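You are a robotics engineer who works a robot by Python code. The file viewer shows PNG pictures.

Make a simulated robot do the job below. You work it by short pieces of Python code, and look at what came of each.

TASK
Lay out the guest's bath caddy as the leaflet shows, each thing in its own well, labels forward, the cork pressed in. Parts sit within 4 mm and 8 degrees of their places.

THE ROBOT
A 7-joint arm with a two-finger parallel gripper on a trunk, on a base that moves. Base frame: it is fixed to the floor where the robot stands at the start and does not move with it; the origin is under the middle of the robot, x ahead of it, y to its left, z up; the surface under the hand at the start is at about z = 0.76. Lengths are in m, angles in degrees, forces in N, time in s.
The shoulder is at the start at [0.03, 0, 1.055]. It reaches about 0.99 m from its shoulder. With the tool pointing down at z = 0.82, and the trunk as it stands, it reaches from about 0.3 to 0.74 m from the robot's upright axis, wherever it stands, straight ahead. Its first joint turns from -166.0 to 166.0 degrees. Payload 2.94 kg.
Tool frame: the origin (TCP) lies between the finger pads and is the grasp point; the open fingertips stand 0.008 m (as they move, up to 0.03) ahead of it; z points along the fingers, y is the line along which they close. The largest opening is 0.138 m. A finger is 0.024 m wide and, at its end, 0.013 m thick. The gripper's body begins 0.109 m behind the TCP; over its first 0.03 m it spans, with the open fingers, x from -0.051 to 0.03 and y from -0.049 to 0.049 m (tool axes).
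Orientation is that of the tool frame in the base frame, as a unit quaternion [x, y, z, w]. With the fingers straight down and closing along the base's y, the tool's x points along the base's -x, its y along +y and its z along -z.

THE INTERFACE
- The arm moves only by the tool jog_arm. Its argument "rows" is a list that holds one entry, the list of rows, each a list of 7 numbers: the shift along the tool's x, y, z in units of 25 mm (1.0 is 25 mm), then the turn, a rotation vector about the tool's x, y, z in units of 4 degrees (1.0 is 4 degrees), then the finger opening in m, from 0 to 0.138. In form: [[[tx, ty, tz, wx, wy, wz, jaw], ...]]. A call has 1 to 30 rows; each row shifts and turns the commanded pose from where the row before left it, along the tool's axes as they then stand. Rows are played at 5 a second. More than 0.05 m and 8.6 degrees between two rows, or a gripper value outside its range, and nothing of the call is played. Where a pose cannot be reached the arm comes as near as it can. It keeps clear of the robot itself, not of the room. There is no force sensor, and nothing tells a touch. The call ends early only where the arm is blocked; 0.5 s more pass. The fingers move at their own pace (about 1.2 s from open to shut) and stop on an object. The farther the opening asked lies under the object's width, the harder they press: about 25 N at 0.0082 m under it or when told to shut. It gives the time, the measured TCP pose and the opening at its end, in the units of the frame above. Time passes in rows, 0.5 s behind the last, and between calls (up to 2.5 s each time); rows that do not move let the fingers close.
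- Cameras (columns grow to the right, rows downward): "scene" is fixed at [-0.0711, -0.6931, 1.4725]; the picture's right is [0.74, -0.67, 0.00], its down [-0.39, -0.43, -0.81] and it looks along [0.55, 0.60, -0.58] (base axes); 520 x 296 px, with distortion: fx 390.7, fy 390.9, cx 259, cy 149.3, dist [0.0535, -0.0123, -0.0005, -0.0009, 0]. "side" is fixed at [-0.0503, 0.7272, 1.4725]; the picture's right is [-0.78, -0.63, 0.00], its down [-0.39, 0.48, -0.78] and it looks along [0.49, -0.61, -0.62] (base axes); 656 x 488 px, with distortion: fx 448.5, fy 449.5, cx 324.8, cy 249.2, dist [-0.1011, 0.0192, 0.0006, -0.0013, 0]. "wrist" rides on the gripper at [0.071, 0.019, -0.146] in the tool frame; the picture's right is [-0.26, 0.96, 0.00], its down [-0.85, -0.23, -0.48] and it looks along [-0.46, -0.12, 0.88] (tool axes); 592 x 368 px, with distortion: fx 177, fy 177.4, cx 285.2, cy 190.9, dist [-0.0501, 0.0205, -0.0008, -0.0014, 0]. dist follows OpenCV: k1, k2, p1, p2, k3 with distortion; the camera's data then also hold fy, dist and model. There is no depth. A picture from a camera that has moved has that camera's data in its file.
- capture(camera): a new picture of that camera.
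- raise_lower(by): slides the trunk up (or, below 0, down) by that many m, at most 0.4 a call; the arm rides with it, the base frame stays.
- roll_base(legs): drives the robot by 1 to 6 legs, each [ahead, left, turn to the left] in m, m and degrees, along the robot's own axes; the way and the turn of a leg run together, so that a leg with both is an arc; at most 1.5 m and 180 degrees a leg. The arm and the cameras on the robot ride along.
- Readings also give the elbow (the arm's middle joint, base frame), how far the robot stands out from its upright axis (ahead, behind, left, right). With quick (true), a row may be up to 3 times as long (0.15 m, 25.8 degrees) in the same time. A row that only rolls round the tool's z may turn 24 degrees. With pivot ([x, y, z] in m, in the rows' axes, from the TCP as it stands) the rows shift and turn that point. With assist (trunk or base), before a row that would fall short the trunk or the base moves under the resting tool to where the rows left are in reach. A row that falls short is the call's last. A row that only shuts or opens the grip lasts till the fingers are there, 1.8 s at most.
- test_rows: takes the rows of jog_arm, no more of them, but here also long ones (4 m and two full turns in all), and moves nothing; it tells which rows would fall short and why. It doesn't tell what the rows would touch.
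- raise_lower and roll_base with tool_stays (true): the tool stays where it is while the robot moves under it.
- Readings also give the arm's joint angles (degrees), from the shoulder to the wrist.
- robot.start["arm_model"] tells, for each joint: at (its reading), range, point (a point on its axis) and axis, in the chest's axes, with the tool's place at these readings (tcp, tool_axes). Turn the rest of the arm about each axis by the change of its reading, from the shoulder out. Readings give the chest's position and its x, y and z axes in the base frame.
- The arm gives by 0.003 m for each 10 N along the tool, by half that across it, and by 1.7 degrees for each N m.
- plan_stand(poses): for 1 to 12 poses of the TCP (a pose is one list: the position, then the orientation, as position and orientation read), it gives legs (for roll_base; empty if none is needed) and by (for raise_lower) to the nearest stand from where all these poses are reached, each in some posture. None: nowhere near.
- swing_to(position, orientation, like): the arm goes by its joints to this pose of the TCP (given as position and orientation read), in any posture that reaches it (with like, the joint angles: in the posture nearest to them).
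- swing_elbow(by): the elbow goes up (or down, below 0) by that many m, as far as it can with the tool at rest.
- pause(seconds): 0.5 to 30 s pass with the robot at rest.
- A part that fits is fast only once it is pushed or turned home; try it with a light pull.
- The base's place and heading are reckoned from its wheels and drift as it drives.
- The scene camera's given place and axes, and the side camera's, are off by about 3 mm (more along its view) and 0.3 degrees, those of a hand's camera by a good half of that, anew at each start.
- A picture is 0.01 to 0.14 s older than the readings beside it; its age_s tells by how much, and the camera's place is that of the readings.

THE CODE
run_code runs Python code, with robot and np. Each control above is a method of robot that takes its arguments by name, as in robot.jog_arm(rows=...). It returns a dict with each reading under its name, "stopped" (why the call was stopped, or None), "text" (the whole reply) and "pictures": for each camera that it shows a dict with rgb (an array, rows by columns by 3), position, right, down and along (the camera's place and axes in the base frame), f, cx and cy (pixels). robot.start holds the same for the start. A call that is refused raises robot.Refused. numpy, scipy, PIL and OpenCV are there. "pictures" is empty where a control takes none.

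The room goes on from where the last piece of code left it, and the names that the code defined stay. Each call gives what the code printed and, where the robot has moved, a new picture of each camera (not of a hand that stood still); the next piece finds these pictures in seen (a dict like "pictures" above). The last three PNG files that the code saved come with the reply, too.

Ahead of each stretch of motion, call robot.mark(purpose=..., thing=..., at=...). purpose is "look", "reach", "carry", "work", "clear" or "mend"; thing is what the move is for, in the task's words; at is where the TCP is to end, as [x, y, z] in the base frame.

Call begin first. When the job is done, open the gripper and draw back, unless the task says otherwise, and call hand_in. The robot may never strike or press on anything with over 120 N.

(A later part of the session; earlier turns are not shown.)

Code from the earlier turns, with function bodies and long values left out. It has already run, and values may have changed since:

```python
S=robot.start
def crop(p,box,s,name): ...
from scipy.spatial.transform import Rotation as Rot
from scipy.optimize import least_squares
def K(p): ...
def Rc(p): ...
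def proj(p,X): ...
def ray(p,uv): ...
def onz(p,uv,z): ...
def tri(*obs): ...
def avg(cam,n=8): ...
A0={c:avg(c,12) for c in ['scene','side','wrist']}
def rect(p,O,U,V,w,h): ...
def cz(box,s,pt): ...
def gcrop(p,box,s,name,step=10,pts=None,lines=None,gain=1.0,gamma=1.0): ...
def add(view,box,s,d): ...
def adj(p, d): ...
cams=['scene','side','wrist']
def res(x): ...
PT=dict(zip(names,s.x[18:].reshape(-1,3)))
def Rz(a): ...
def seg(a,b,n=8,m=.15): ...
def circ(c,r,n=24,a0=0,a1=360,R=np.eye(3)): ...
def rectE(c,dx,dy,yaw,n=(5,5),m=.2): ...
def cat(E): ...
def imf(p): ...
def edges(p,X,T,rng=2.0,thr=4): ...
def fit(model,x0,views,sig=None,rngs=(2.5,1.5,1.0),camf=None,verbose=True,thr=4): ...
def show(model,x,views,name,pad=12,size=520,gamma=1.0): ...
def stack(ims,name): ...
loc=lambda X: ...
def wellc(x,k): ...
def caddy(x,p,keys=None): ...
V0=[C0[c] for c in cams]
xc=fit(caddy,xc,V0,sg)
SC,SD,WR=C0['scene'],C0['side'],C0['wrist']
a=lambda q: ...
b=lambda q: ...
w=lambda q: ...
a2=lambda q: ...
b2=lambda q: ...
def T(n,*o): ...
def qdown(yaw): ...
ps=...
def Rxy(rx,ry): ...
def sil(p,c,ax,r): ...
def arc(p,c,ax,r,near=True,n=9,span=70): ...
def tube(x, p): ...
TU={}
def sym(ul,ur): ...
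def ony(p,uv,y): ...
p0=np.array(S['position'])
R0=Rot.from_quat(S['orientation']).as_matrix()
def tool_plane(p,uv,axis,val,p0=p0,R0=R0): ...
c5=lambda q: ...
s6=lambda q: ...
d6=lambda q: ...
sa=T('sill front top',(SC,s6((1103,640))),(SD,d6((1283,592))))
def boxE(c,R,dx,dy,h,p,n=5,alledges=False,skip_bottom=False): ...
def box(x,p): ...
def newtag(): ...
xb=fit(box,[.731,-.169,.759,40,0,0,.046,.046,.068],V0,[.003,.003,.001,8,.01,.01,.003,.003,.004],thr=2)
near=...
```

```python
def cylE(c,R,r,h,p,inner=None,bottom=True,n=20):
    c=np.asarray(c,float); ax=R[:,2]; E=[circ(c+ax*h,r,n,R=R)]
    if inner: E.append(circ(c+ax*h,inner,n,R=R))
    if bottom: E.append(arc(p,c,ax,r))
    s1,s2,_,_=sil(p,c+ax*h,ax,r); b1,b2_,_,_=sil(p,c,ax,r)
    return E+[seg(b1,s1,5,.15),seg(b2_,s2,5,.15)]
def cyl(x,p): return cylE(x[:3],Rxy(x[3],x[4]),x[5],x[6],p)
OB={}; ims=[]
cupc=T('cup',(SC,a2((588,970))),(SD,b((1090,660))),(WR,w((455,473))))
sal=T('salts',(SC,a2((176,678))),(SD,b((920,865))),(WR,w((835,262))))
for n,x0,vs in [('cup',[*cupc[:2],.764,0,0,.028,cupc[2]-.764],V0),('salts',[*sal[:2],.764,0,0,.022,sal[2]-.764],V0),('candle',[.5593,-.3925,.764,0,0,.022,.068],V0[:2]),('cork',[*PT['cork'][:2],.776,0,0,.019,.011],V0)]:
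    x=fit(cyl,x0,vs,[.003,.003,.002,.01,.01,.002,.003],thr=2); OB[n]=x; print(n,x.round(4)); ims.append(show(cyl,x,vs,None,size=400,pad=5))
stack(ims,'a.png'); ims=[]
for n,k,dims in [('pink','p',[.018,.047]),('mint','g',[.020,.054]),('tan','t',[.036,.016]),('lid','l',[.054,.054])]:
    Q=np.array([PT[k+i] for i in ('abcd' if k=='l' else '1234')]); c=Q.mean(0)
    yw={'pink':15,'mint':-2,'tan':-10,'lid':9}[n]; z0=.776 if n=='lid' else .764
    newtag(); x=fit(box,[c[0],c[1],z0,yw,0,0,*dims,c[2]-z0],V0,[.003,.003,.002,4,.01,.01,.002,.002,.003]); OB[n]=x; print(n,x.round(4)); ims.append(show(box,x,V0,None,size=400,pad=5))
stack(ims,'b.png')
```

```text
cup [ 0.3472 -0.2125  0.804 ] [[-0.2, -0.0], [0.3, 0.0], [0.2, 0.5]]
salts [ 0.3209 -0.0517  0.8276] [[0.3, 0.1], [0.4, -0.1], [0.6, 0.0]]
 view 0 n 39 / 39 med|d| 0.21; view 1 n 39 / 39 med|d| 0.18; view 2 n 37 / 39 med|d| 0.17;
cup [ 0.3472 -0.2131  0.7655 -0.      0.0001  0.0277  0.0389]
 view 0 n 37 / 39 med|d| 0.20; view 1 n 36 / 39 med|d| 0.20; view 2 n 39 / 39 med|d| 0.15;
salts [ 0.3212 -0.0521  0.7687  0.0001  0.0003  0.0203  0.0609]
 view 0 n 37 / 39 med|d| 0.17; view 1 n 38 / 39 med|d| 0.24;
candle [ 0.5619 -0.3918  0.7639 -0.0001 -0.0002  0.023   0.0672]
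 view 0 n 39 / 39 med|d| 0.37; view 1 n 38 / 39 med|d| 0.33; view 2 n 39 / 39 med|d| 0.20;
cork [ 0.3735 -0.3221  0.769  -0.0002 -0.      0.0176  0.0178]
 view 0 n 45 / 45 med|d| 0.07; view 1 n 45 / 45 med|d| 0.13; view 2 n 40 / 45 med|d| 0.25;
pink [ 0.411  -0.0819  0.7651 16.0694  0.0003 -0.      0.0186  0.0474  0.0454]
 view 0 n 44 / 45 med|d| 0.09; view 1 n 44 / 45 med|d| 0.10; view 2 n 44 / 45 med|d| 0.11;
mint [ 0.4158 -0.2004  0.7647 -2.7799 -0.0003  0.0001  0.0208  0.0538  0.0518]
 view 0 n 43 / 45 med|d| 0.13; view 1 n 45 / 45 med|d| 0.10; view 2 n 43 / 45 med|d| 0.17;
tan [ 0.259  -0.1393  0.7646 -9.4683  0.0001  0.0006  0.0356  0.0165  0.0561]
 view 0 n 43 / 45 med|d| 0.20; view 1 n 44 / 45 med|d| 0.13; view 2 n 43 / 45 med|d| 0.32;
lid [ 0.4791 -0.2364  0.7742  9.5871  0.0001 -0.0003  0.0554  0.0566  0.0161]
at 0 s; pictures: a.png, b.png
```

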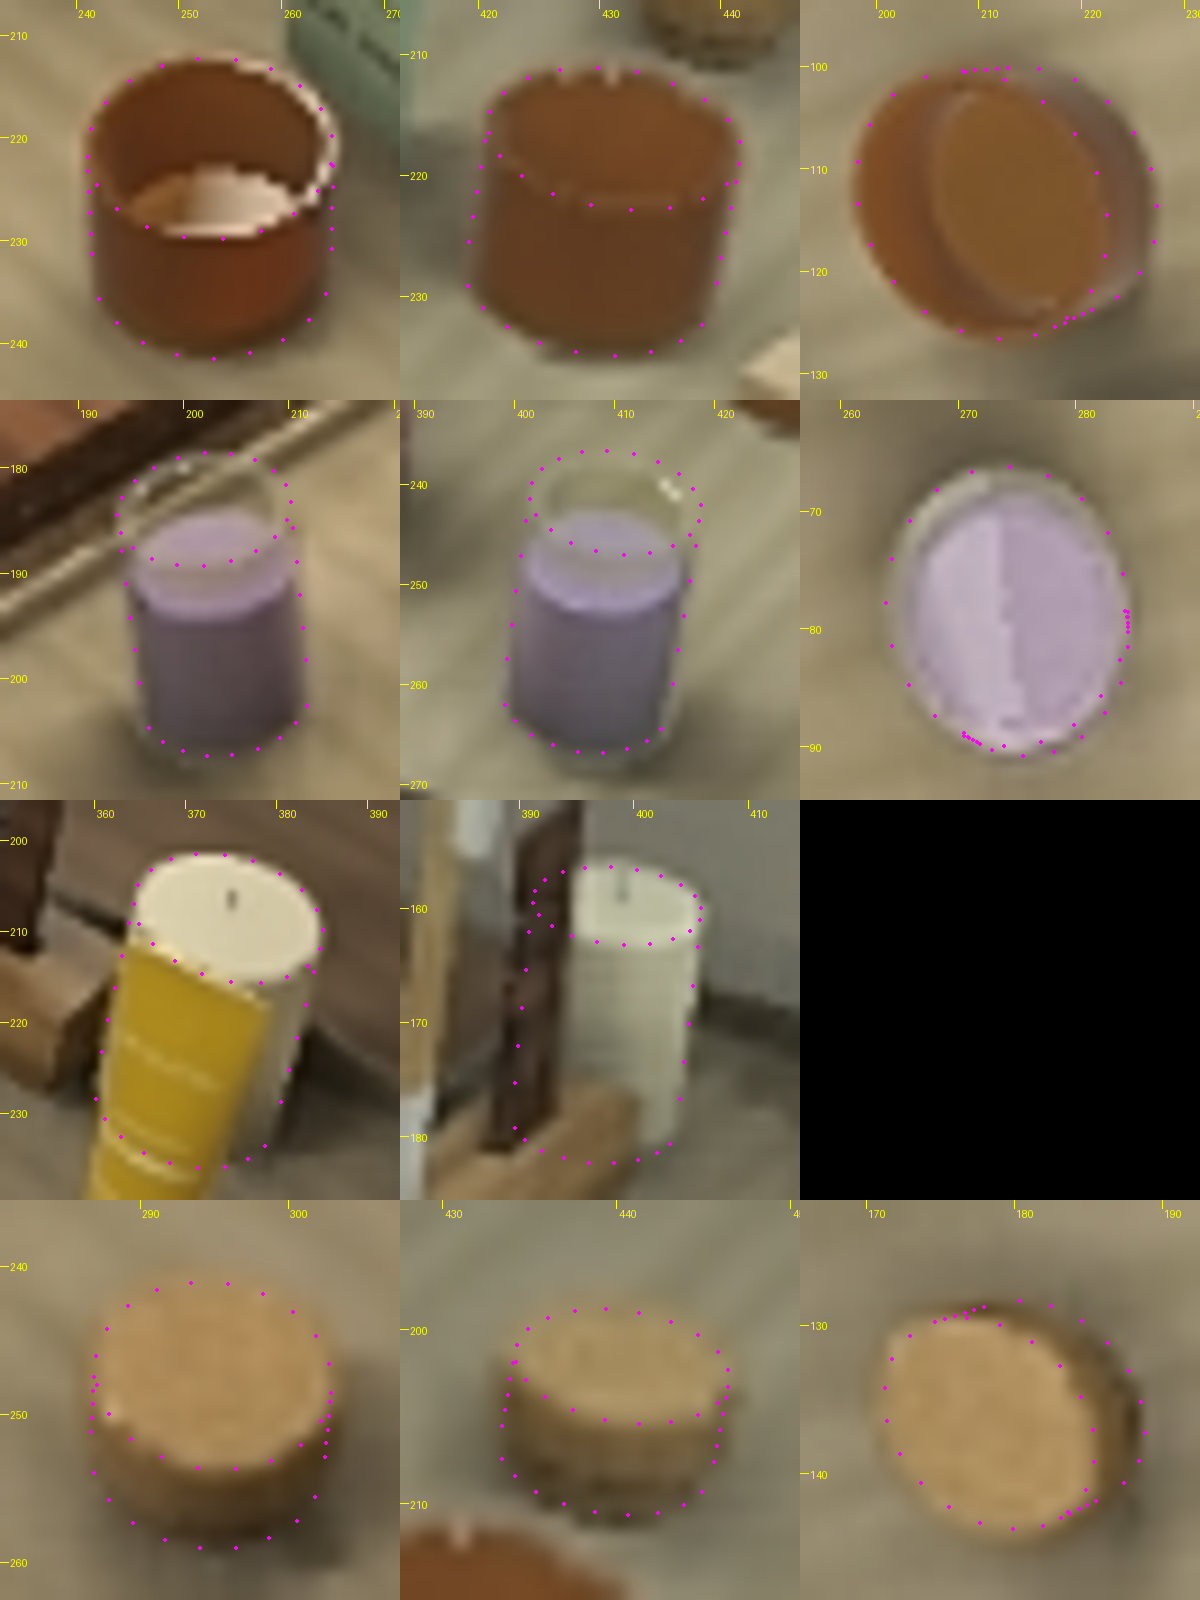

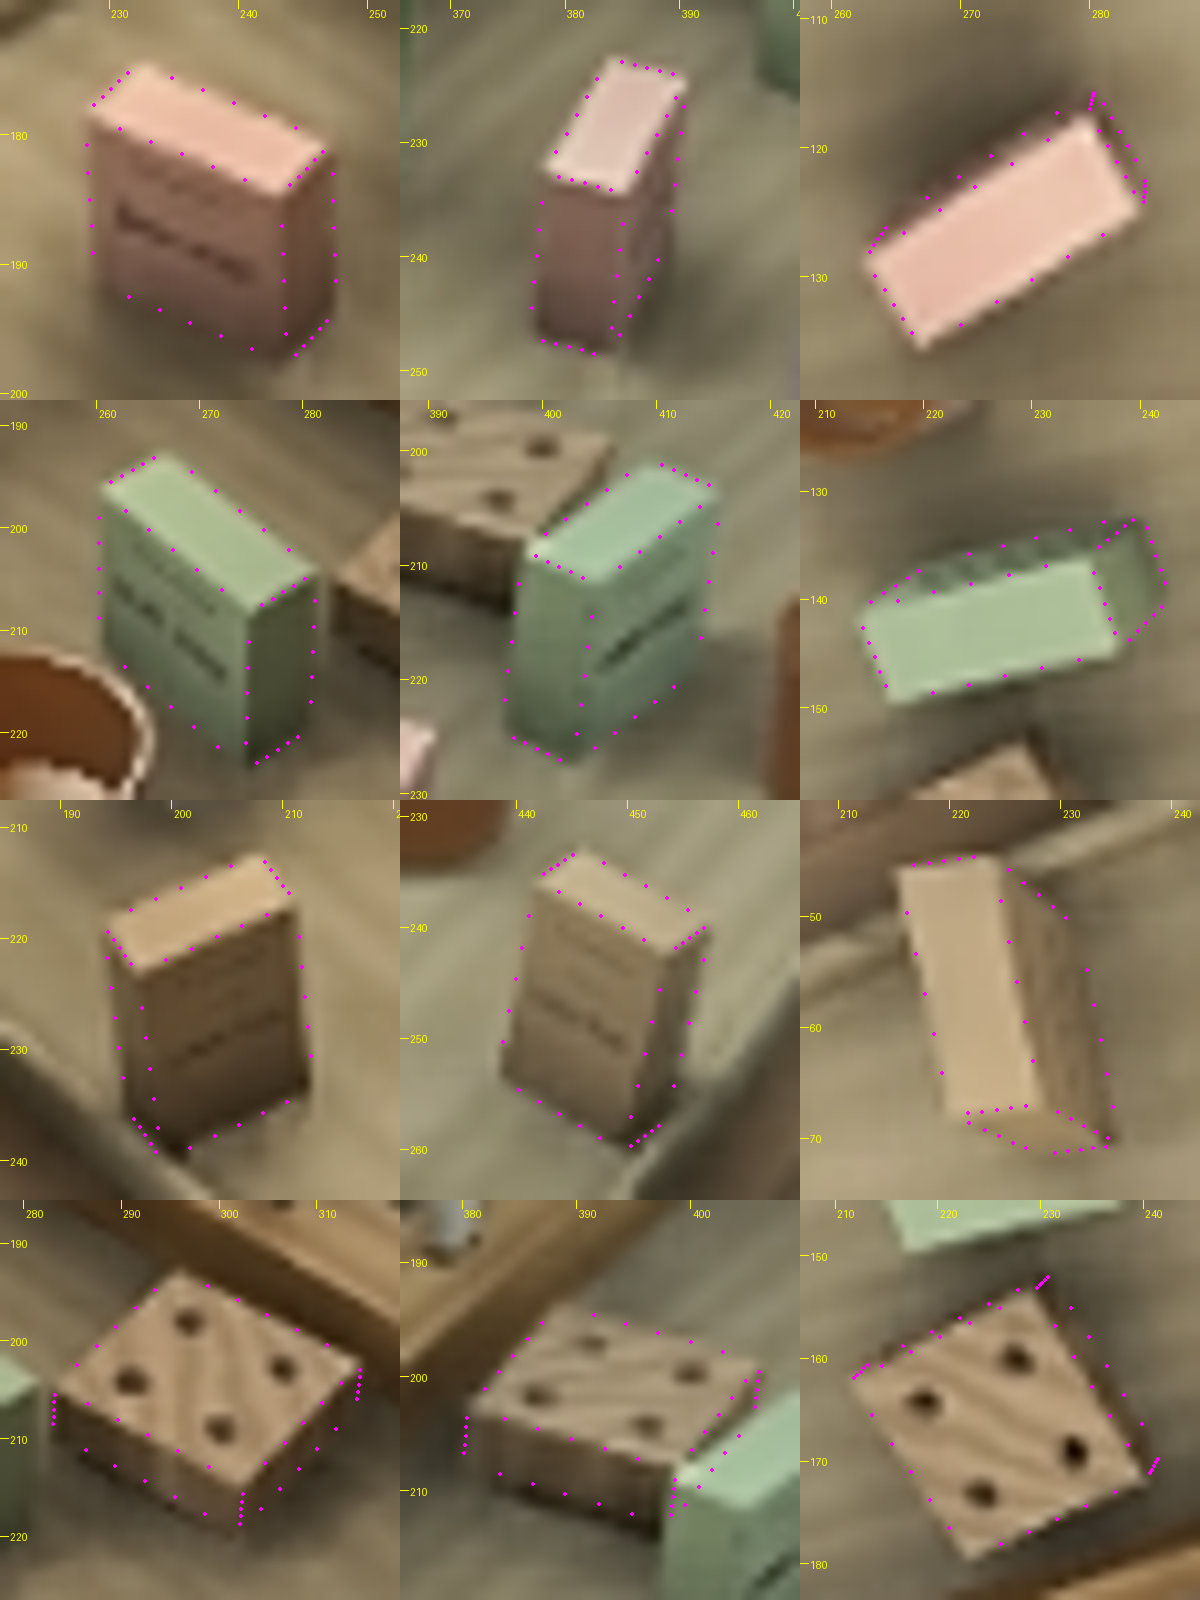

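```python
from scipy.spatial.transform import Slerp
RD=Rot.from_quat([0,1,0,0]).as_matrix()
def RT(yaw,rx=0,ry=0): return Rxy(rx,ry)@Rz(yaw)@RD
ST=dict(p=np.array([.4284,-.0593,1.0912]),R=RD.copy(),jaw=.138)
def plan(wps,v=.22,acc=.45,vend=None,st=None,wmax=8.3):
    # wps: dicts with p, and optionally R, jaw, r (corner radius), v (speed on the leg that ends there)
    st=st or ST
    P=[st['p']]+[np.array(q['p'],float) for q in wps]; n=len(P)
    Ls=[np.linalg.norm(P[i+1]-P[i]) for i in range(n-1)]; cum=np.r_[0,np.cumsum([max(l,1e-5) for l in Ls])]
    u=np.linspace(0,cum[-1],1500); X=np.stack([np.interp(u,cum,[q[k] for q in P]) for k in range(3)],1)
    for i in range(1,n-1):
        r=wps[i-1].get('r',.06); ra=min(r,Ls[i-1]*(.5 if i>1 else .9)); rb=min(r,Ls[i]*(.5 if i<n-2 else .9))
        if min(ra,rb)<1e-4: continue
        A=P[i]+(P[i-1]-P[i])*ra/Ls[i-1]; B=P[i]+(P[i+1]-P[i])*rb/Ls[i]
        m=(u>=cum[i]-ra)&(u<=cum[i]+rb); t=((u[m]-cum[i]+ra)/(ra+rb))[:,None]
        X[m]=(1-t)**2*A+2*t*(1-t)*P[i]+t*t*B
    kR=[(0,st['R'])]+[(cum[i+1],q['R']) for i,q in enumerate(wps) if 'R' in q]
    if kR[-1][0]<cum[-1]: kR.append((cum[-1],kR[-1][1]))
    sl=Slerp([k[0] for k in kR],Rot.from_matrix([k[1] for k in kR])); Rs=sl(u)
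    kj=[(0,st['jaw'])]+[(cum[i+1],q['jaw']) for i,q in enumerate(wps) if 'jaw' in q]
    J=np.interp(u,[k[0] for k in kj],[k[1] for k in kj])
    ds=np.linalg.norm(np.diff(X,axis=0),axis=1); da=np.degrees((Rs[:-1].inv()*Rs[1:]).magnitude())
    vl=np.array([q.get('v',v) for q in wps])[np.clip(np.searchsorted(cum,u[1:])-1,0,n-2)]
    de=np.maximum(ds,da/(wmax*5)*v)+1e-9
    vm=np.minimum(de/np.maximum(np.maximum(ds/vl,da/(wmax*5)),1e-12),v); vv=np.r_[0.01,np.minimum(vm[:-1],vm[1:]),0.01]
    for i in range(1,len(vv)): vv[i]=min(vv[i],np.sqrt(vv[i-1]**2+2*acc*de[i-1]))
    for i in range(len(vv)-2,-1,-1): vv[i]=min(vv[i],np.sqrt(vv[i+1]**2+2*acc*de[i]))
    tt=np.r_[0,np.cumsum(de/((vv[:-1]+vv[1:])/2))]; N=max(1,int(np.ceil(tt[-1]/.2)))
    uu=np.interp(np.linspace(0,tt[-1],N+1)[1:],tt,u); uu[-1]=u[-1]
    return [(np.array([np.interp(s,u,X[:,k]) for k in range(3)]),sl(s).as_matrix(),float(np.interp(s,u,J))) for s in uu]
def rows_of(tr,st=None):
    st=st or ST; p,R=st['p'],st['R']; out=[]
    for q,Q,j in tr:
        out.append([*map(float,R.T@(q-p)/.025),*map(float,np.degrees(Rot.from_matrix(R.T@Q).as_rotvec())/4),float(np.clip(j,0,.138))]); p,R=q,Q
    return out
def endst(tr): return dict(p=tr[-1][0],R=tr[-1][1],jaw=tr[-1][2])
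def grip_rows(jaw,st=None,n=1):
    st=st or ST; return [(st['p'].copy(),st['R'].copy(),jaw)]*n
LOG=[]
def run(tr):
    rows=rows_of(tr); k=int(np.ceil(len(rows)/30)); sz=int(np.ceil(len(rows)/k))
    for i in range(0,len(rows),sz):
        r=robot.jog_arm(rows=[rows[i:i+sz]]); q=tr[min(i+sz,len(tr))-1]; ST.update(p=q[0].copy(),R=q[1].copy(),jaw=q[2])
        if r['stopped']: print('STOPPED',r['text']); break
    global LAST; LAST=r; report(r); return r
def report(r):
    pm=np.array(r['position']); Rm=Rot.from_quat(r['orientation']).as_matrix()
    LOG.append((ST['p'].copy(),ST['R'].copy(),pm,Rm,r['joint angles']))
    print('t',r['clock'],'pos',pm,'err mm',((pm-ST['p'])*1e3).round(1),'rot err',np.degrees(Rot.from_matrix(Rm@ST['R'].T).as_rotvec()).round(2),'open',r['opening'],'q',r['joint angles'])
def test(tr,st=None):
    rows=rows_of(tr,st)
    print(len(rows),'rows;',robot.test_rows(rows=[rows[:30]])['text'])
# clearance model
def tipz(w): return .030-.07+np.sqrt(.07**2-(w/2+.011-.029)**2)
def gboxes(w):
    t=tipz(w); B=[]
    for s in (1,-1):
        B.append(('tip',(0,s*(w/2+.0065),t-.0175),(.012,.0065,.0175)))
        B.append(('mid',(0,s*(w/2+.0105),t-.0575),(.0145,.0105,.0275)))
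        for f in (.25,.5,.75): B.append(('prox',(0,s*((w/2+.011)*(1-f)+.029*f),(t-.075)*(1-f)-.115*f),(.0145,.013,.012)))
    return B+[('body',(-.0105,0,-.155),(.0405,.052,.046)),('cam',(.075,.02,-.16),(.026,.022,.026)),('wrist',(0,0,-.27),(.05,.05,.07))]
def pts_box(c,yaw,dx,dy,h,st=.004):
    g=[np.linspace(-dx/2,dx/2,max(2,int(dx/st)+1)),np.linspace(-dy/2,dy/2,max(2,int(dy/st)+1)),np.linspace(0,h,max(2,int(h/st)+1))]
    G=np.stack(np.meshgrid(*g),-1).reshape(-1,3); m=(np.abs(G[:,0])>dx/2-1e-6)|(np.abs(G[:,1])>dy/2-1e-6)|(G[:,2]>h-1e-6)|(G[:,2]<1e-6)
    return np.asarray(c)+G[m]@Rz(yaw).T
def pts_cyl(c,r,h):
    return np.concatenate([circ(np.asarray(c)+[0,0,z],r,28)[0] for z in np.linspace(0,h,int(h/.004)+2)]+[circ(np.asarray(c)+[0,0,z],r*f,14)[0] for z in (0,h) for f in (.1,.5,.75)])
def pts_tube(c,yaw):
    a=np.linspace(0,2*np.pi,20,endpoint=False); o=[]
    for z in np.linspace(0,.12,31):
        s=max(0,(z-.018)/.102); o.append(np.c_[(.012*(1-s**1.3)+.0008*s)*np.cos(a),(.012+.006*s)*np.sin(a),z+0*a])
    return np.asarray(c)+np.concatenate(o)@Rz(yaw).T
def pts_rod(a,b,r): return np.concatenate([circ(q,r,6)[0] for q in np.linspace(a,b,int(np.linalg.norm(np.subtract(b,a))/.004)+2)])
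W={n:pts_tube(x[:3],x[3]) for n,x in TU.items()}
for n in ['pink','mint','tan','lid']: x=OB[n]; W[n]=pts_box(x[:3],x[3],*x[6:9])
for n in ['cup','salts','candle','cork']: x=OB[n]; W[n]=pts_cyl([x[0],x[1],.7647],x[5]+.001,x[6]+x[2]-.7647)
W['bottle']=pts_box(xb[:3],xb[3],.054,.054,.071)
for i in '1234': W['reed'+i]=pts_rod(PT['H'+i],PT['R'+i],.003)
for n,k in [('black','bb'),('white','wb')]: W[n]=pts_box([PT[k][0]-.002,PT[k][1],.79],4,.02,.013,.145)
W['comb']=pts_box([.550,-.331,.79],4,.008,.032,.095)
W['rack']=pts_box([.539,-.18,.765],3.7,.03,.37,.028,.006)
W['caddy']=pts_box([xc[0],xc[1],.76],xc[3],.16,.432,.0248,.006)
W['sill']=pts_box([.868,0,.951],4,.125,.72,.027,.008)
W['counter']=pts_box([.59,-.61,.84],4,.56,.2,.042,.01)
W['dish']=pts_box([.76,-.60,.88],0,.38,.08,.45,.015)
W['leaflet']=np.array([PT['L3']+(PT['L2']-PT['L3'])*a_+(PT['L0']-PT['L3'])*b_ for a_ in np.linspace(0,1,50) for b_ in np.linspace(0,1,36)])
from scipy.spatial import cKDTree
OFF=np.zeros(3) # reading minus world
def clear(tr,skip=(),held=None,st=None,lim=.03,wfix=None):
    st=st or ST; full=[(st['p'],st['R'],st['jaw'])]+list(tr); best={}
    for i in range(len(full)-1):
        for f in (.34,.67,1):
            p=full[i][0]*(1-f)+full[i+1][0]*f-OFF; R=full[i][1]@Rot.from_rotvec(f*Rot.from_matrix(full[i][1].T@full[i+1][1]).as_rotvec()).as_matrix()
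            wv=wfix if wfix is not None else max(full[i][2],full[i+1][2]); B=gboxes(wv); Cn=np.array([q[1] for q in B]); Hs=np.array([q[2] for q in B])
            for n,X in W.items():
                if n in skip: continue
                Y=(X-p)@R; Y=Y[(np.abs(Y[:,0])<.15)&(np.abs(Y[:,1])<.15)&(Y[:,2]<.26)]
                if not len(Y): continue
                d=np.linalg.norm(np.maximum(np.abs(Y[:,None]-Cn)-Hs,0),axis=2).min(0); k=d.argmin(); dm,part=d[k],B[k][0]
                if dm<best.get(n,(lim,))[0]: best[n]=(dm,part,i)
                if held is not None:
                    dh=held.query(Y,distance_upper_bound=lim)[0].min()
                    if dh<best.get(n+'/held',(lim,))[0]: best[n+'/held']=(dh,'held',i)
    print('clearance',{n:(round(q[0]*1e3,1),q[1],q[2]) for n,q in best.items()},'rows',len(tr))
y=TU['yellow']
tr=plan([dict(p=[.475,-.40,1.03],R=RT(-80),jaw=.04,r=.1),dict(p=[y[0],y[1],.94],R=RT(y[3]-90))])
clear(tr); test(tr)
```

```text
clearance {} rows 14
14 rows; every row is in reach
at 0 s; pictures: scene, wrist, side
```

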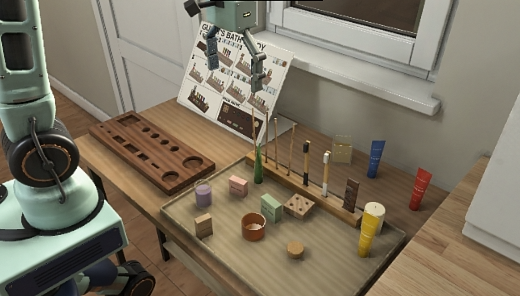

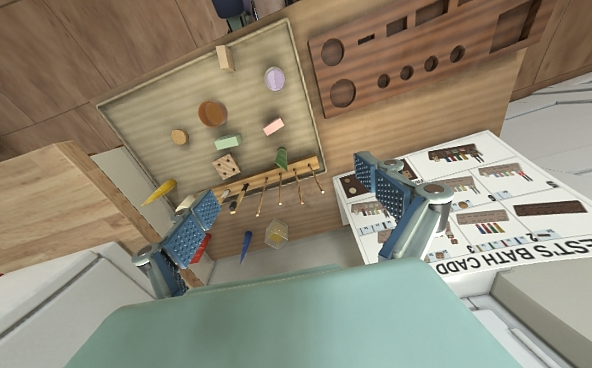

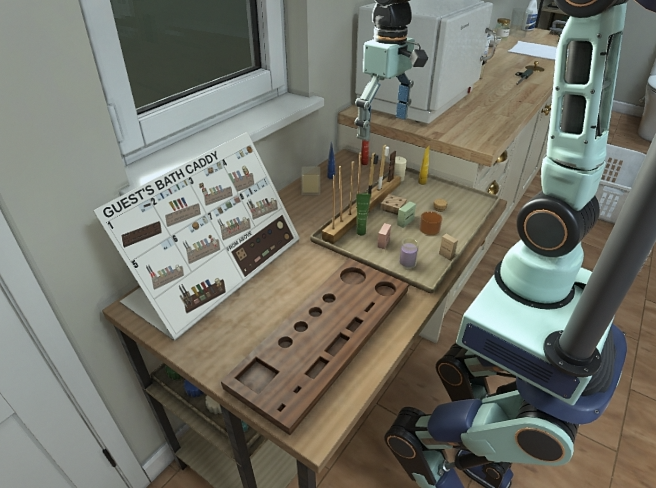

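```python
def mark(purpose,thing,at): robot.mark(purpose=purpose,thing=thing,at=[round(float(k),4) for k in at])
mark('reach','yellow tube',[y[0],y[1],.875])
r=run(tr); print(r['text'])
A1={c:avg(c,6) for c in cams}
gcrop(A1['wrist'],(130,20,460,300),4.5,'a.png')
```

```text
t 3.3 pos [ 0.487  -0.4233  0.9392] err mm [ 0.1 -0.5 -0.8] rot err [ 0.01 -0.16  0.04] open 0.0406 q [31.7, 46.3, -21.3, 62.9, 16.1, 73.4, 34.6]
clock: 3.3
position: [0.487, -0.4233, 0.9392]
orientation: [0.682, 0.731, 0.001, 0.001]
opening: 0.0406
joint angles: [31.7, 46.3, -21.3, 62.9, 16.1, 73.4, 34.6]
elbow: [0.2635, -0.1594, 1.2805]
joints allow a turn about the tool's z of: [150.0, -230.0]
trunk travel left (down, up): [-0.275, 0.179]
robot x, y, heading: [0.0021, -0.0041, -0.0]
stands out: [0.536, 0.283, 0.283, 0.474]
chest position: [0.001, 0.0001, 1.0551]
chest axes: [[1.0, 0.0, 0.0], [0.0, 1.0, -0.0001], [0.0, 0.0001, 1.0]]
at 3 s; pictures: scene, wrist, side, a.png
```

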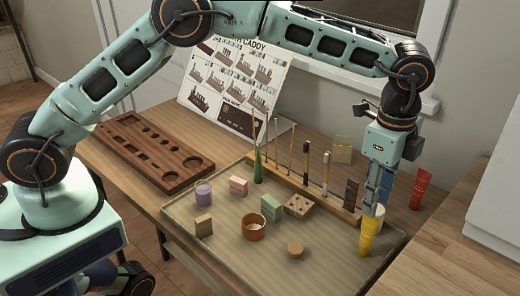

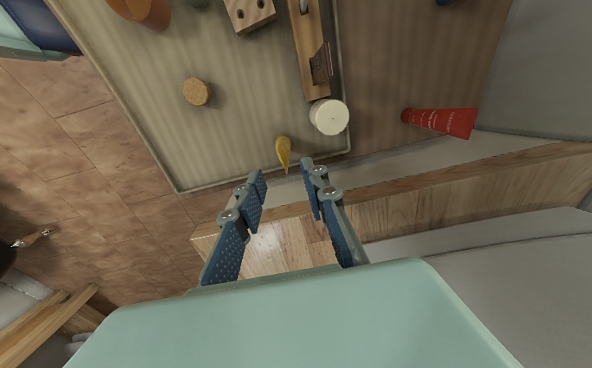

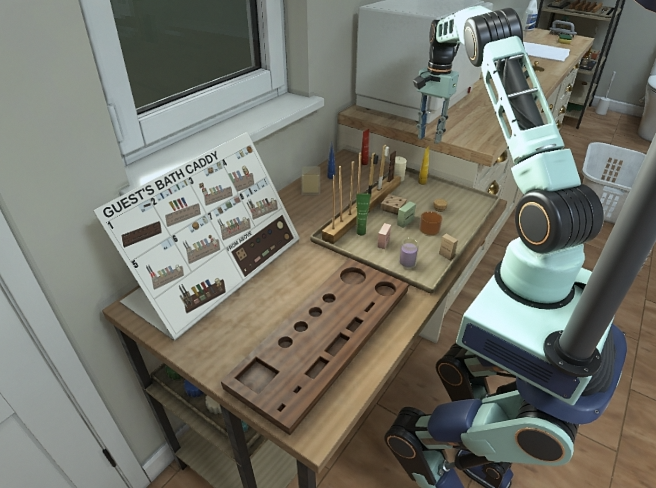

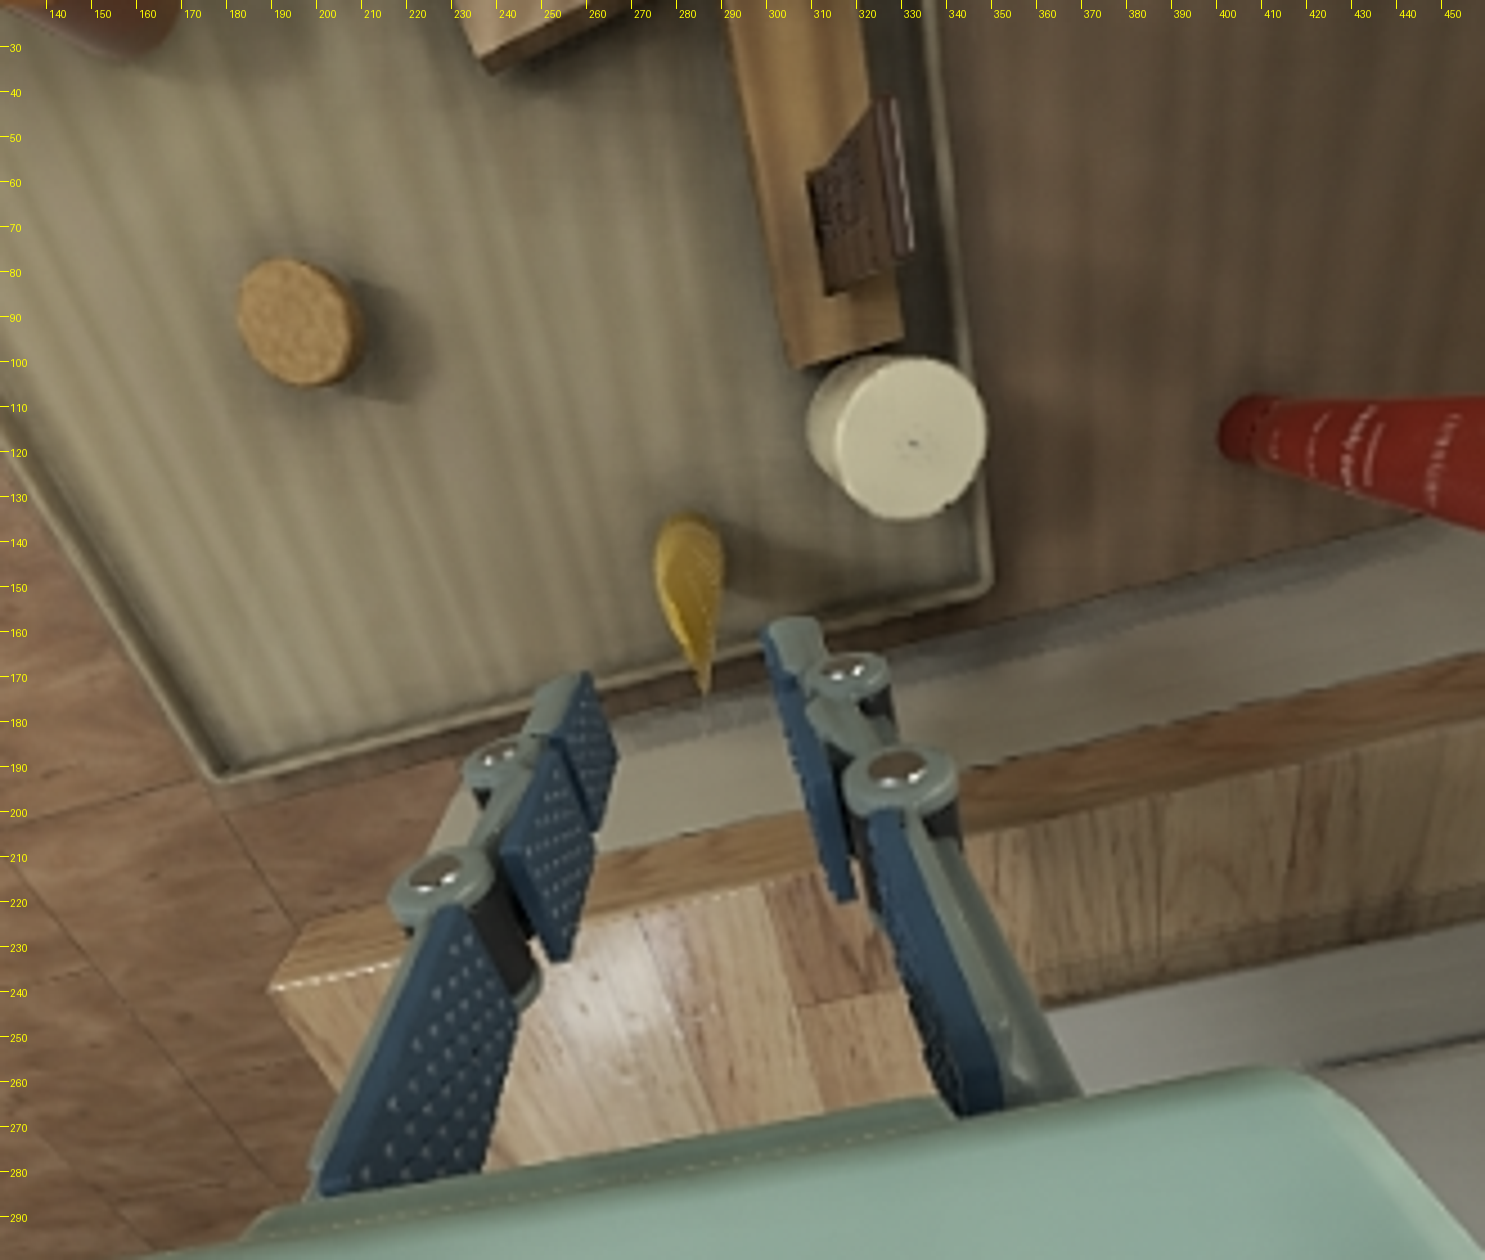

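```python
def pose(r): return np.array(r['position']),Rot.from_quat(r['orientation']).as_matrix()
for p,r_ in [(A0['wrist'],S),(A1['wrist'],LAST)]:
    pp,RR=pose(r_); print((RR.T@(p['position']-pp)).round(4),(Rc(p)@RR).round(4).tolist())
gcrop(A1['wrist'],(205,145,355,245),10,'a.png')
gcrop(A0['wrist'],(130,180,230,280),10,'b.png')
gcrop(A0['wrist'],(345,140,465,220),10,'c.png')
```

```text
[ 0.0701  0.0181 -0.147 ] [[-0.2624, 0.965, -0.0027], [-0.8488, -0.2321, -0.4751], [-0.4591, -0.1223, 0.8799]]
[ 0.0713  0.0196 -0.1473] [[-0.2624, 0.965, 0.0003], [-0.8492, -0.2308, -0.475], [-0.4582, -0.1249, 0.88]]
at 3 s; pictures: a.png, b.png, c.png
```

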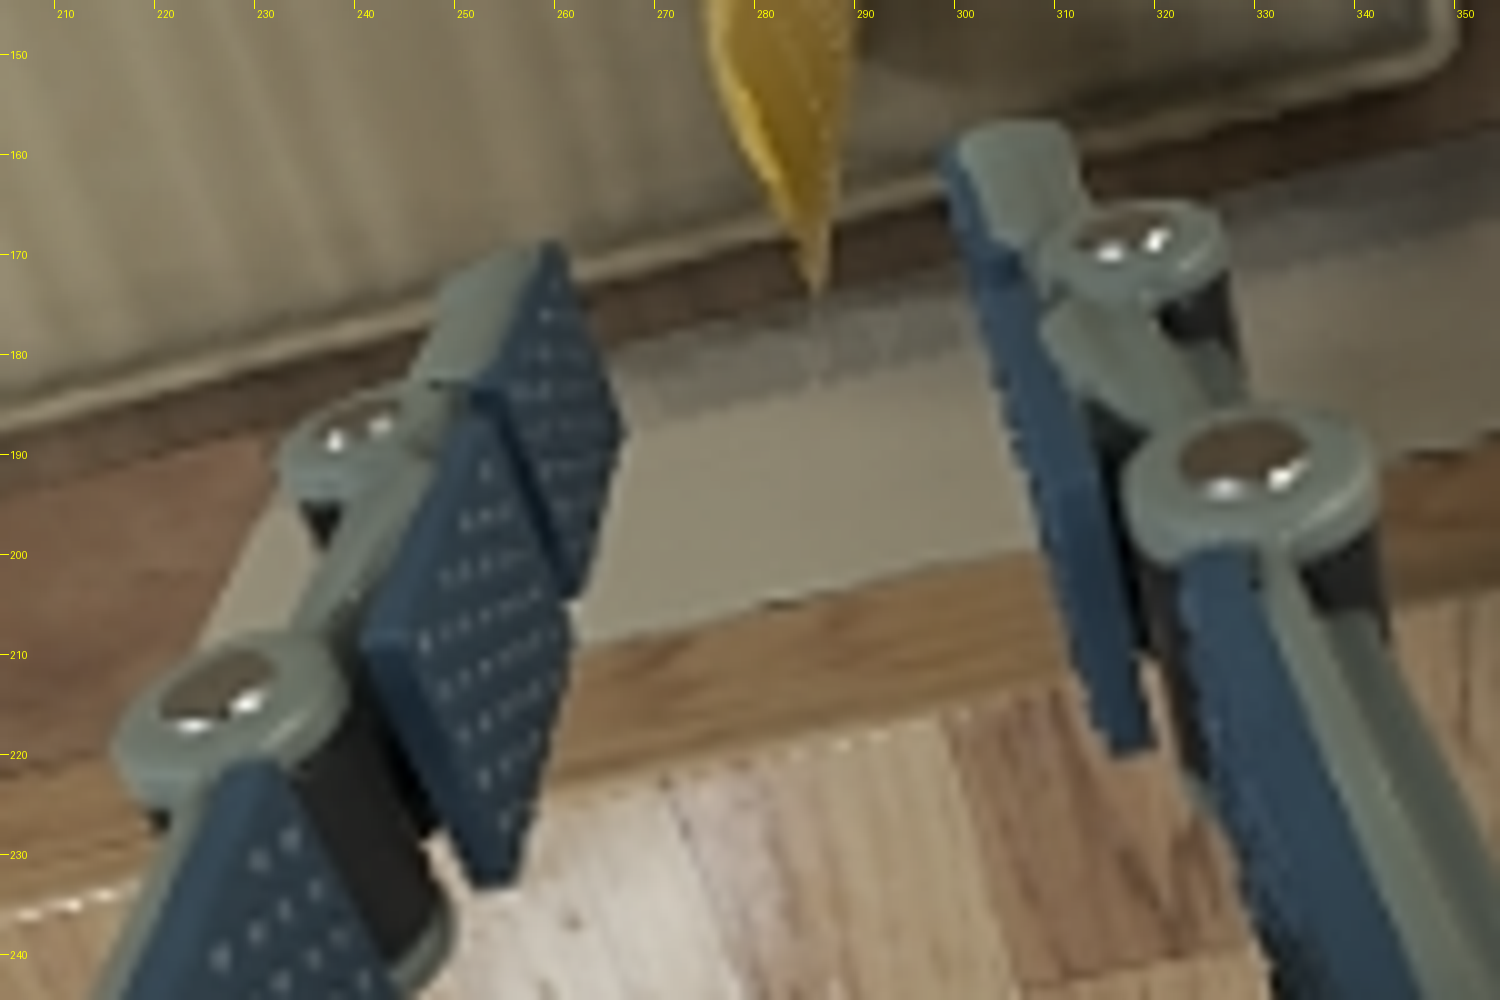

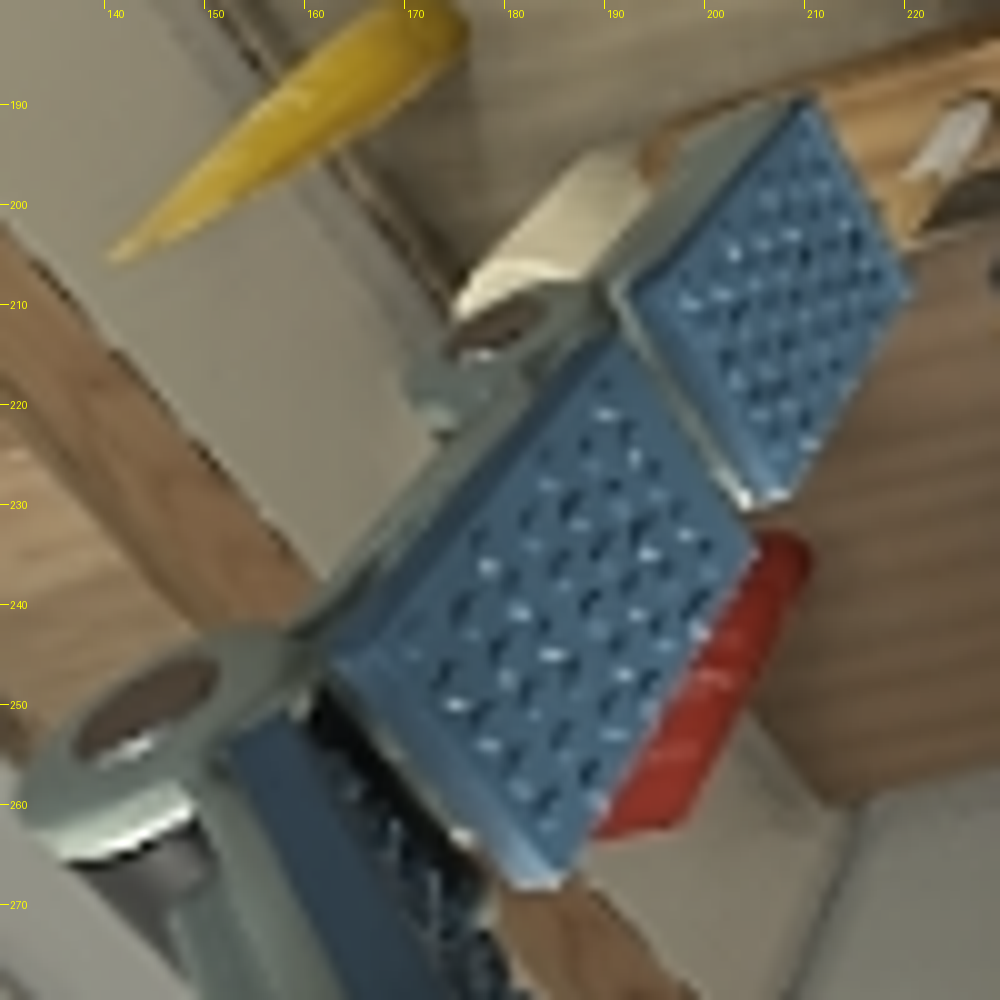

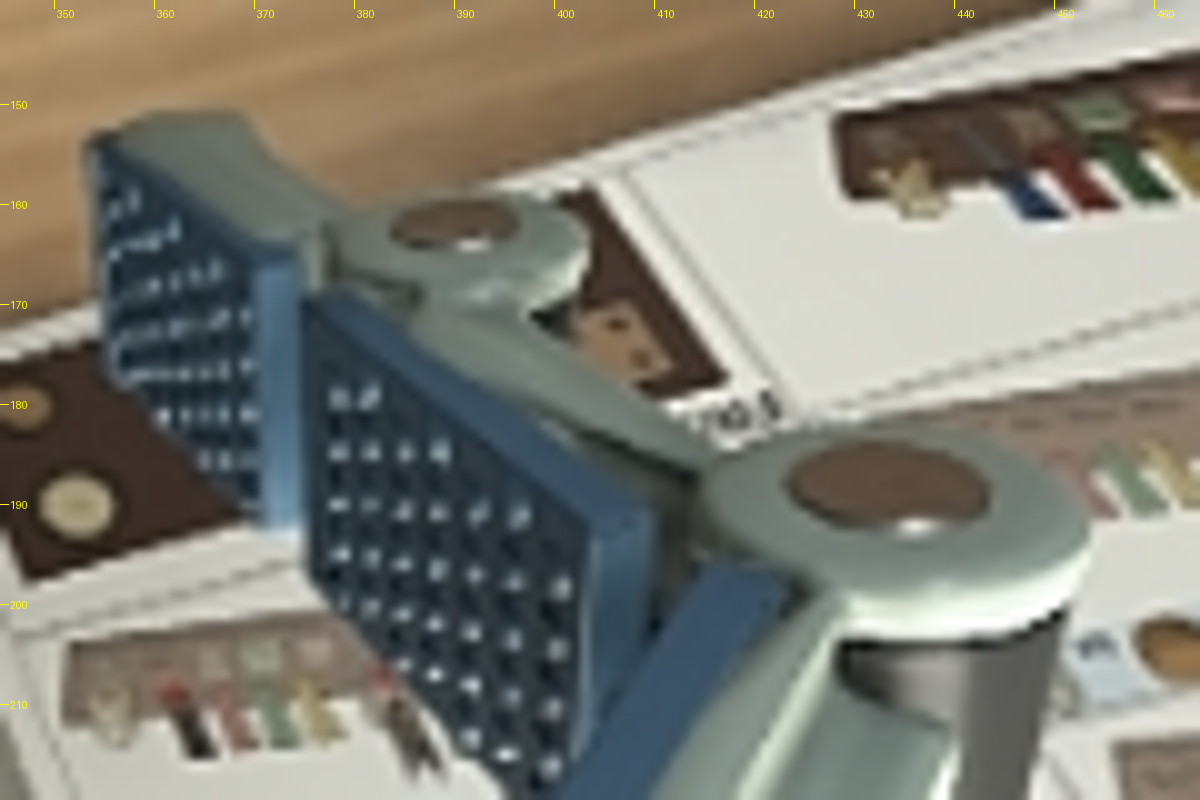

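```python
CT=np.array([.0707,.0189,-.1468]); RCT=Rc(dict(right=[-.2624,.965,-.001],down=[-.849,-.2314,-.475],along=[-.4587,-.1236,.88]))
def toolcam(p,h):
    q={k:p[k] for k in ('f','fy','cx','cy','dist','rgb')}; q.update(position=CT,right=RCT[0],down=RCT[1],along=RCT[2]); return adj(q,h)
k1=lambda q:cz((205,145),10,q); k0=lambda q:cz((130,180),10,q); k0r=lambda q:cz((345,140),10,q)
FO=[(1,'k2',-1,1,k1((218,690))),(1,'k2',1,1,k1((1243,458))),(1,'k1',-1,1,k1((355,425))),(1,'k1',1,1,k1((1128,232))),(1,'t',-1,1,k1((558,242))),(1,'t',-1,-1,k1((627,432))),(1,'t',1,1,k1((938,160))),(1,'m',-1,1,k1((405,647))),(1,'m',-1,-1,k1((517,880))),(1,'m',1,-1,k1((1108,757))),
(0,'k2',-1,1,k0((147,708))),(0,'k1',-1,1,k0((497,327))),(0,'t',-1,1,k0((812,98))),(0,'t',-1,-1,k0((915,290))),(0,'m',-1,1,k0((372,655))),(0,'m',-1,-1,k0((560,880))),(0,'k2',1,1,k0r((888,487))),(0,'k1',1,1,k0r((455,224))),(0,'t',1,1,k0r((87,148))),(0,'t',1,-1,k0r((107,372))),(0,'m',1,1,k0r((592,530)))]
g0=np.array([.008,.0295,.011,.0145,.011,.035,.075,.072,0,0,.0145,.011]); gs=np.array([.001,.002,.001,.003,.003,.005,.005,.005,.0005,.002,.003,.003])
def fres(h,g):
    c=toolcam(A0['wrist'],h); o=[]
    for v,k,sy,sx,uv in FO:
        wv=[.1379,.0404][v]/2+g[8]; t=g[v]
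        X={'t':(sx*g[2],sy*wv,t),'m':(sx*g[2],sy*(wv+g[9]),t-g[7]),'k1':(g[3],sy*(wv+g[4]),t-g[5]),'k2':(g[10],sy*(wv+g[11]),t-g[6])}[k]
        o.append(proj(c,np.array(X))-uv)
    return np.array(o)
hs=np.array([.003]*3+[.002]*3)
s=least_squares(lambda z:np.r_[fres(z[:6]*hs,g0+z[6:]*gs).ravel()/.3,z],np.zeros(18),loss='soft_l1')
HE=s.x[:6]*hs; G=g0+s.x[6:]*gs; print(np.degrees(HE[:3]).round(2),toolcam(A0['wrist'],HE)['position'].round(4),G.round(4)); print(fres(HE,G).round(1).tolist())
print(np.sqrt(np.diag(np.linalg.inv(s.jac.T@s.jac)))[:6]*hs)
def wcam(p,pp,RR,h=None):
    q=toolcam(p,HE if h is None else h); R=Rc(q)@RR.T; q['position']=pp+RR@q['position']; q['right'],q['down'],q['along']=R; return q
def bestpose(p,r):
    p1,R1=pose(r); R2=Rc(p).T@RCT; Rm=Rot.from_matrix([R1,R2]).mean().as_matrix()
    return (p1+p['position']-Rm@CT)/2,Rm
pp1,RR1=bestpose(A1['wrist'],LAST); W1=wcam(A1['wrist'],pp1,RR1)
pp0,RR0=bestpose(A0['wrist'],S); W0=wcam(A0['wrist'],pp0,RR0)
print(pp0,W0['position']-WR['position'],np.degrees(Rot.from_matrix(Rc(W0).T@Rc(WR)).as_rotvec()))
def scene1(x,p):
    o=np.array(x[:3]); sh=lambda v:np.r_[v[:3]+o,v[3:]]
    return tube(sh(TU['red']),p)+tube(sh(TU['yellow']),p)[:3]+cyl(sh(OB['candle']),p)[:1]+cyl(sh(OB['cork']),p)[:1]
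o=fit(scene1,[0,0,0],[W1],[.003]*3,rngs=(4,2,1)); print('offset',o.round(4),fit.sd)
show(scene1,o,[W1],'a.png',size=1400)
```

```text
[-0.05  0.24 -0.16] [ 0.0711  0.0216 -0.1449] [0.0077 0.0291 0.0113 0.0127 0.0142 0.0352 0.0759 0.072  0.0001 0.0024 0.013  0.0147]
[[-0.1, 0.3], [-0.1, -0.1], [0.2, -0.3], [0.1, -0.1], [0.4, 0.7], [0.0, 0.2], [0.0, -0.7], [0.2, -0.5], [-0.1, 0.3], [0.1, 0.1], [-0.0, 0.2], [-0.0, 0.3], [0.4, 0.4], [-0.2, -0.2], [-0.0, -0.7], [-0.2, 0.0], [-0.2, -0.2], [0.0, 0.0], [0.1, -0.2], [0.0, -0.1], [-0.1, 0.3]]
[0.00258737 0.00238643 0.00114117 0.00038375 0.0006167  0.00097127]
[ 0.4279184  -0.05864063  1.09102059] [-0.00067421  0.00337593 -0.00203357] [-0.00297128 -0.12802     0.02080089]
 view 0 n 102 / 104 med|d| 0.27;
offset [ 0.0005  0.0034 -0.0023] [0.0001062  0.00008868 0.00022026]
at 3 s; pictures: a.png
```

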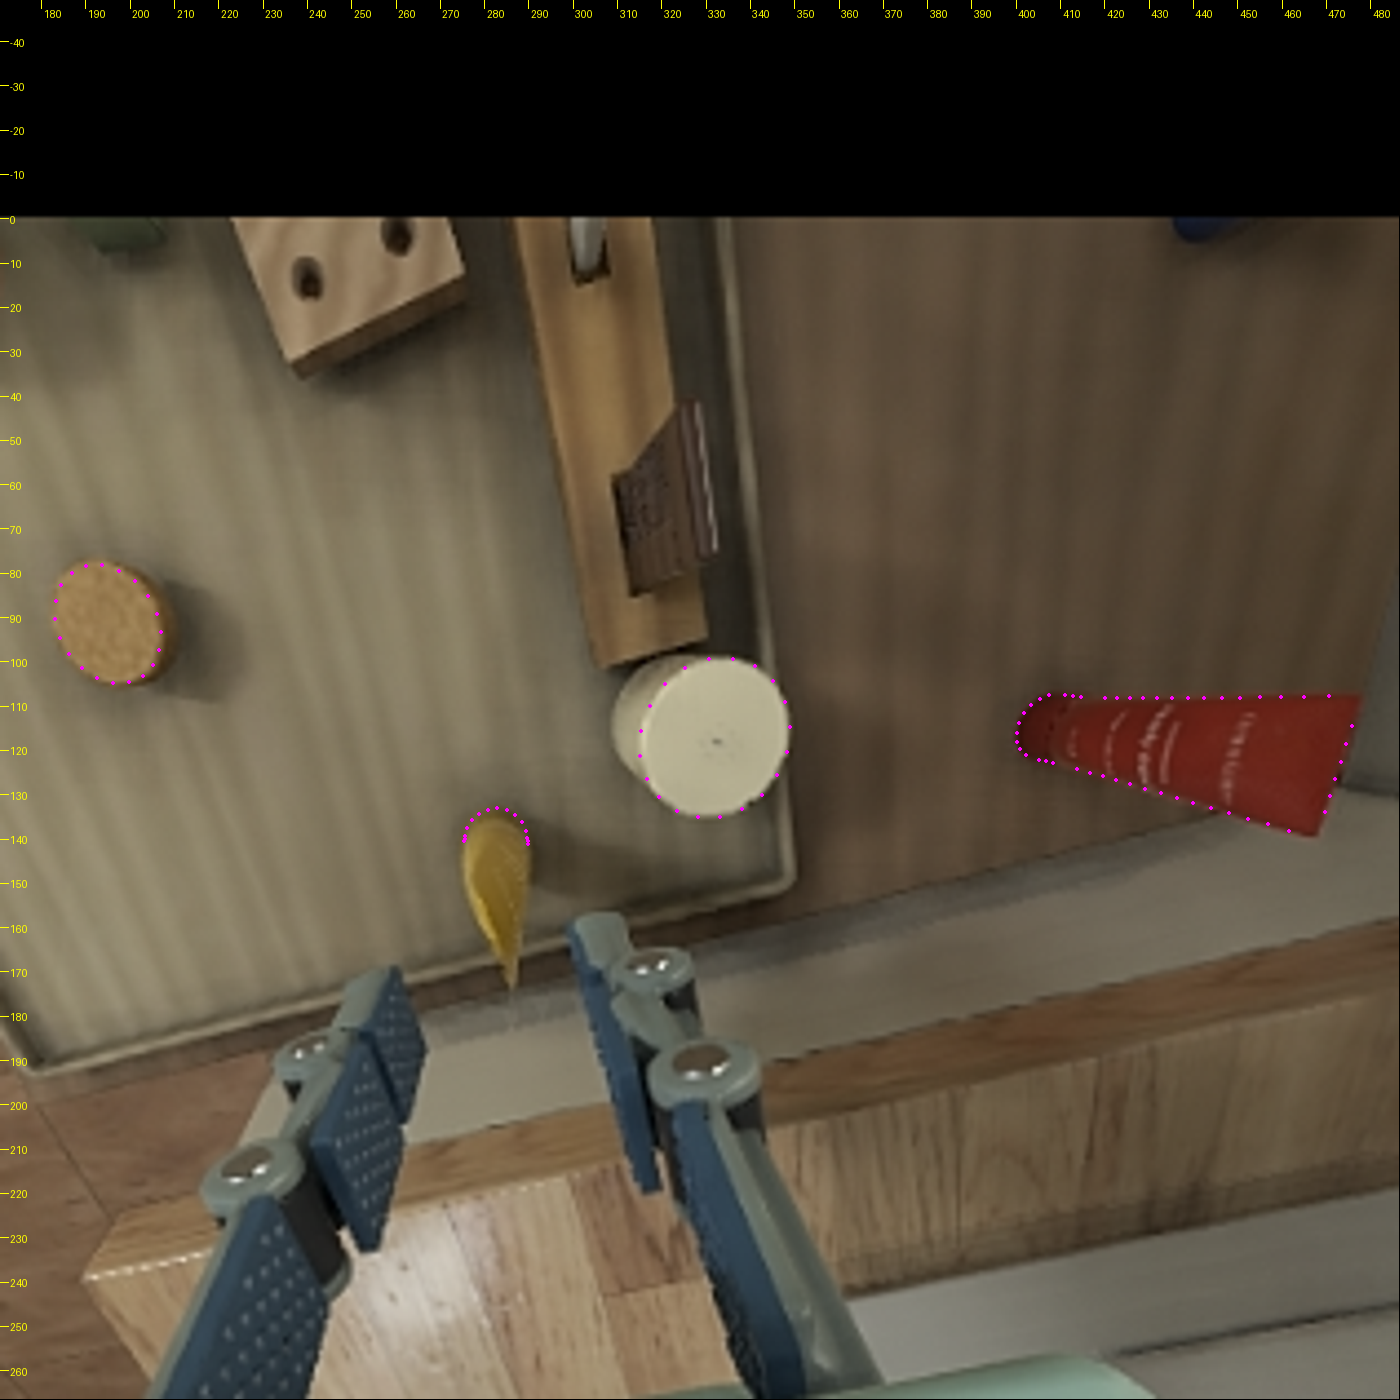

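```python
OFF=np.array([.0002,.0034,-.0022])
def shiftcam(p,d): q=dict(p); q['position']=p['position']+d; return q
W1w=shiftcam(W1,-o)
x=fit(tube,TU['yellow'],V0+[W1w],[.002,.002,.001,5,.01,.01,.0005,.001,.001]); print(x.round(4)); TU['yellow']=x
TCPw=pp1-o; print('tcp in world',TCPw,'cmd-world',ST['p']-TCPw)
y=TU['yellow']; ZT=.7647; ZC=xc[2]; YC=xc[3]
gp=np.array([y[0],y[1],ZT+.070+.029])+OFF
tr1=plan([dict(p=[gp[0],gp[1],.915],r=.02),dict(p=gp,R=RT(y[3]-90),jaw=.028)],v=.12)
clear(tr1,skip=['yellow'])
s1=endst(tr1); s1['jaw']=.006
heldpts=lambda n,st:cKDTree((W[n]+OFF-st['p'])@st['R'])
hd=heldpts('yellow',s1)
t1=wellc(xc,'T1')+OFF; hov=t1+[0,0,.012+.099]
tr2=plan([dict(p=gp+[0,0,.10],r=.07),dict(p=[.39,-.1,.975],r=.2),dict(p=[hov[0],hov[1],.965],R=RT(YC-90),r=.08),dict(p=hov)],st=s1,v=.24)
clear(tr2,skip=['yellow'],held=hd,st=s1,wfix=.014)
print(robot.test_rows(rows=[rows_of(tr1+tr2[::2])])['text'])
```

```text
view 0 n 46 / 49 med|d| 0.25; view 1 n 49 / 49 med|d| 0.24; view 2 n 49 / 49 med|d| 0.24; view 3 n 44 / 49 med|d| 0.22;
[ 0.4871 -0.4232  0.7658  3.6336 -0.0007  0.0002  0.0129  0.1206  0.0169]
tcp in world [ 0.48674562 -0.42639323  0.94173566] cmd-world [ 0.00015413  0.00358001 -0.00173566]
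clearance {'candle': (np.float64(27.4), 'tip', 4)} rows 5
clearance {'caddy/held': (np.float64(12.9), 'held', 20)} rows 21
every row is in reach
at 3 s; pictures: scene, wrist, side
```

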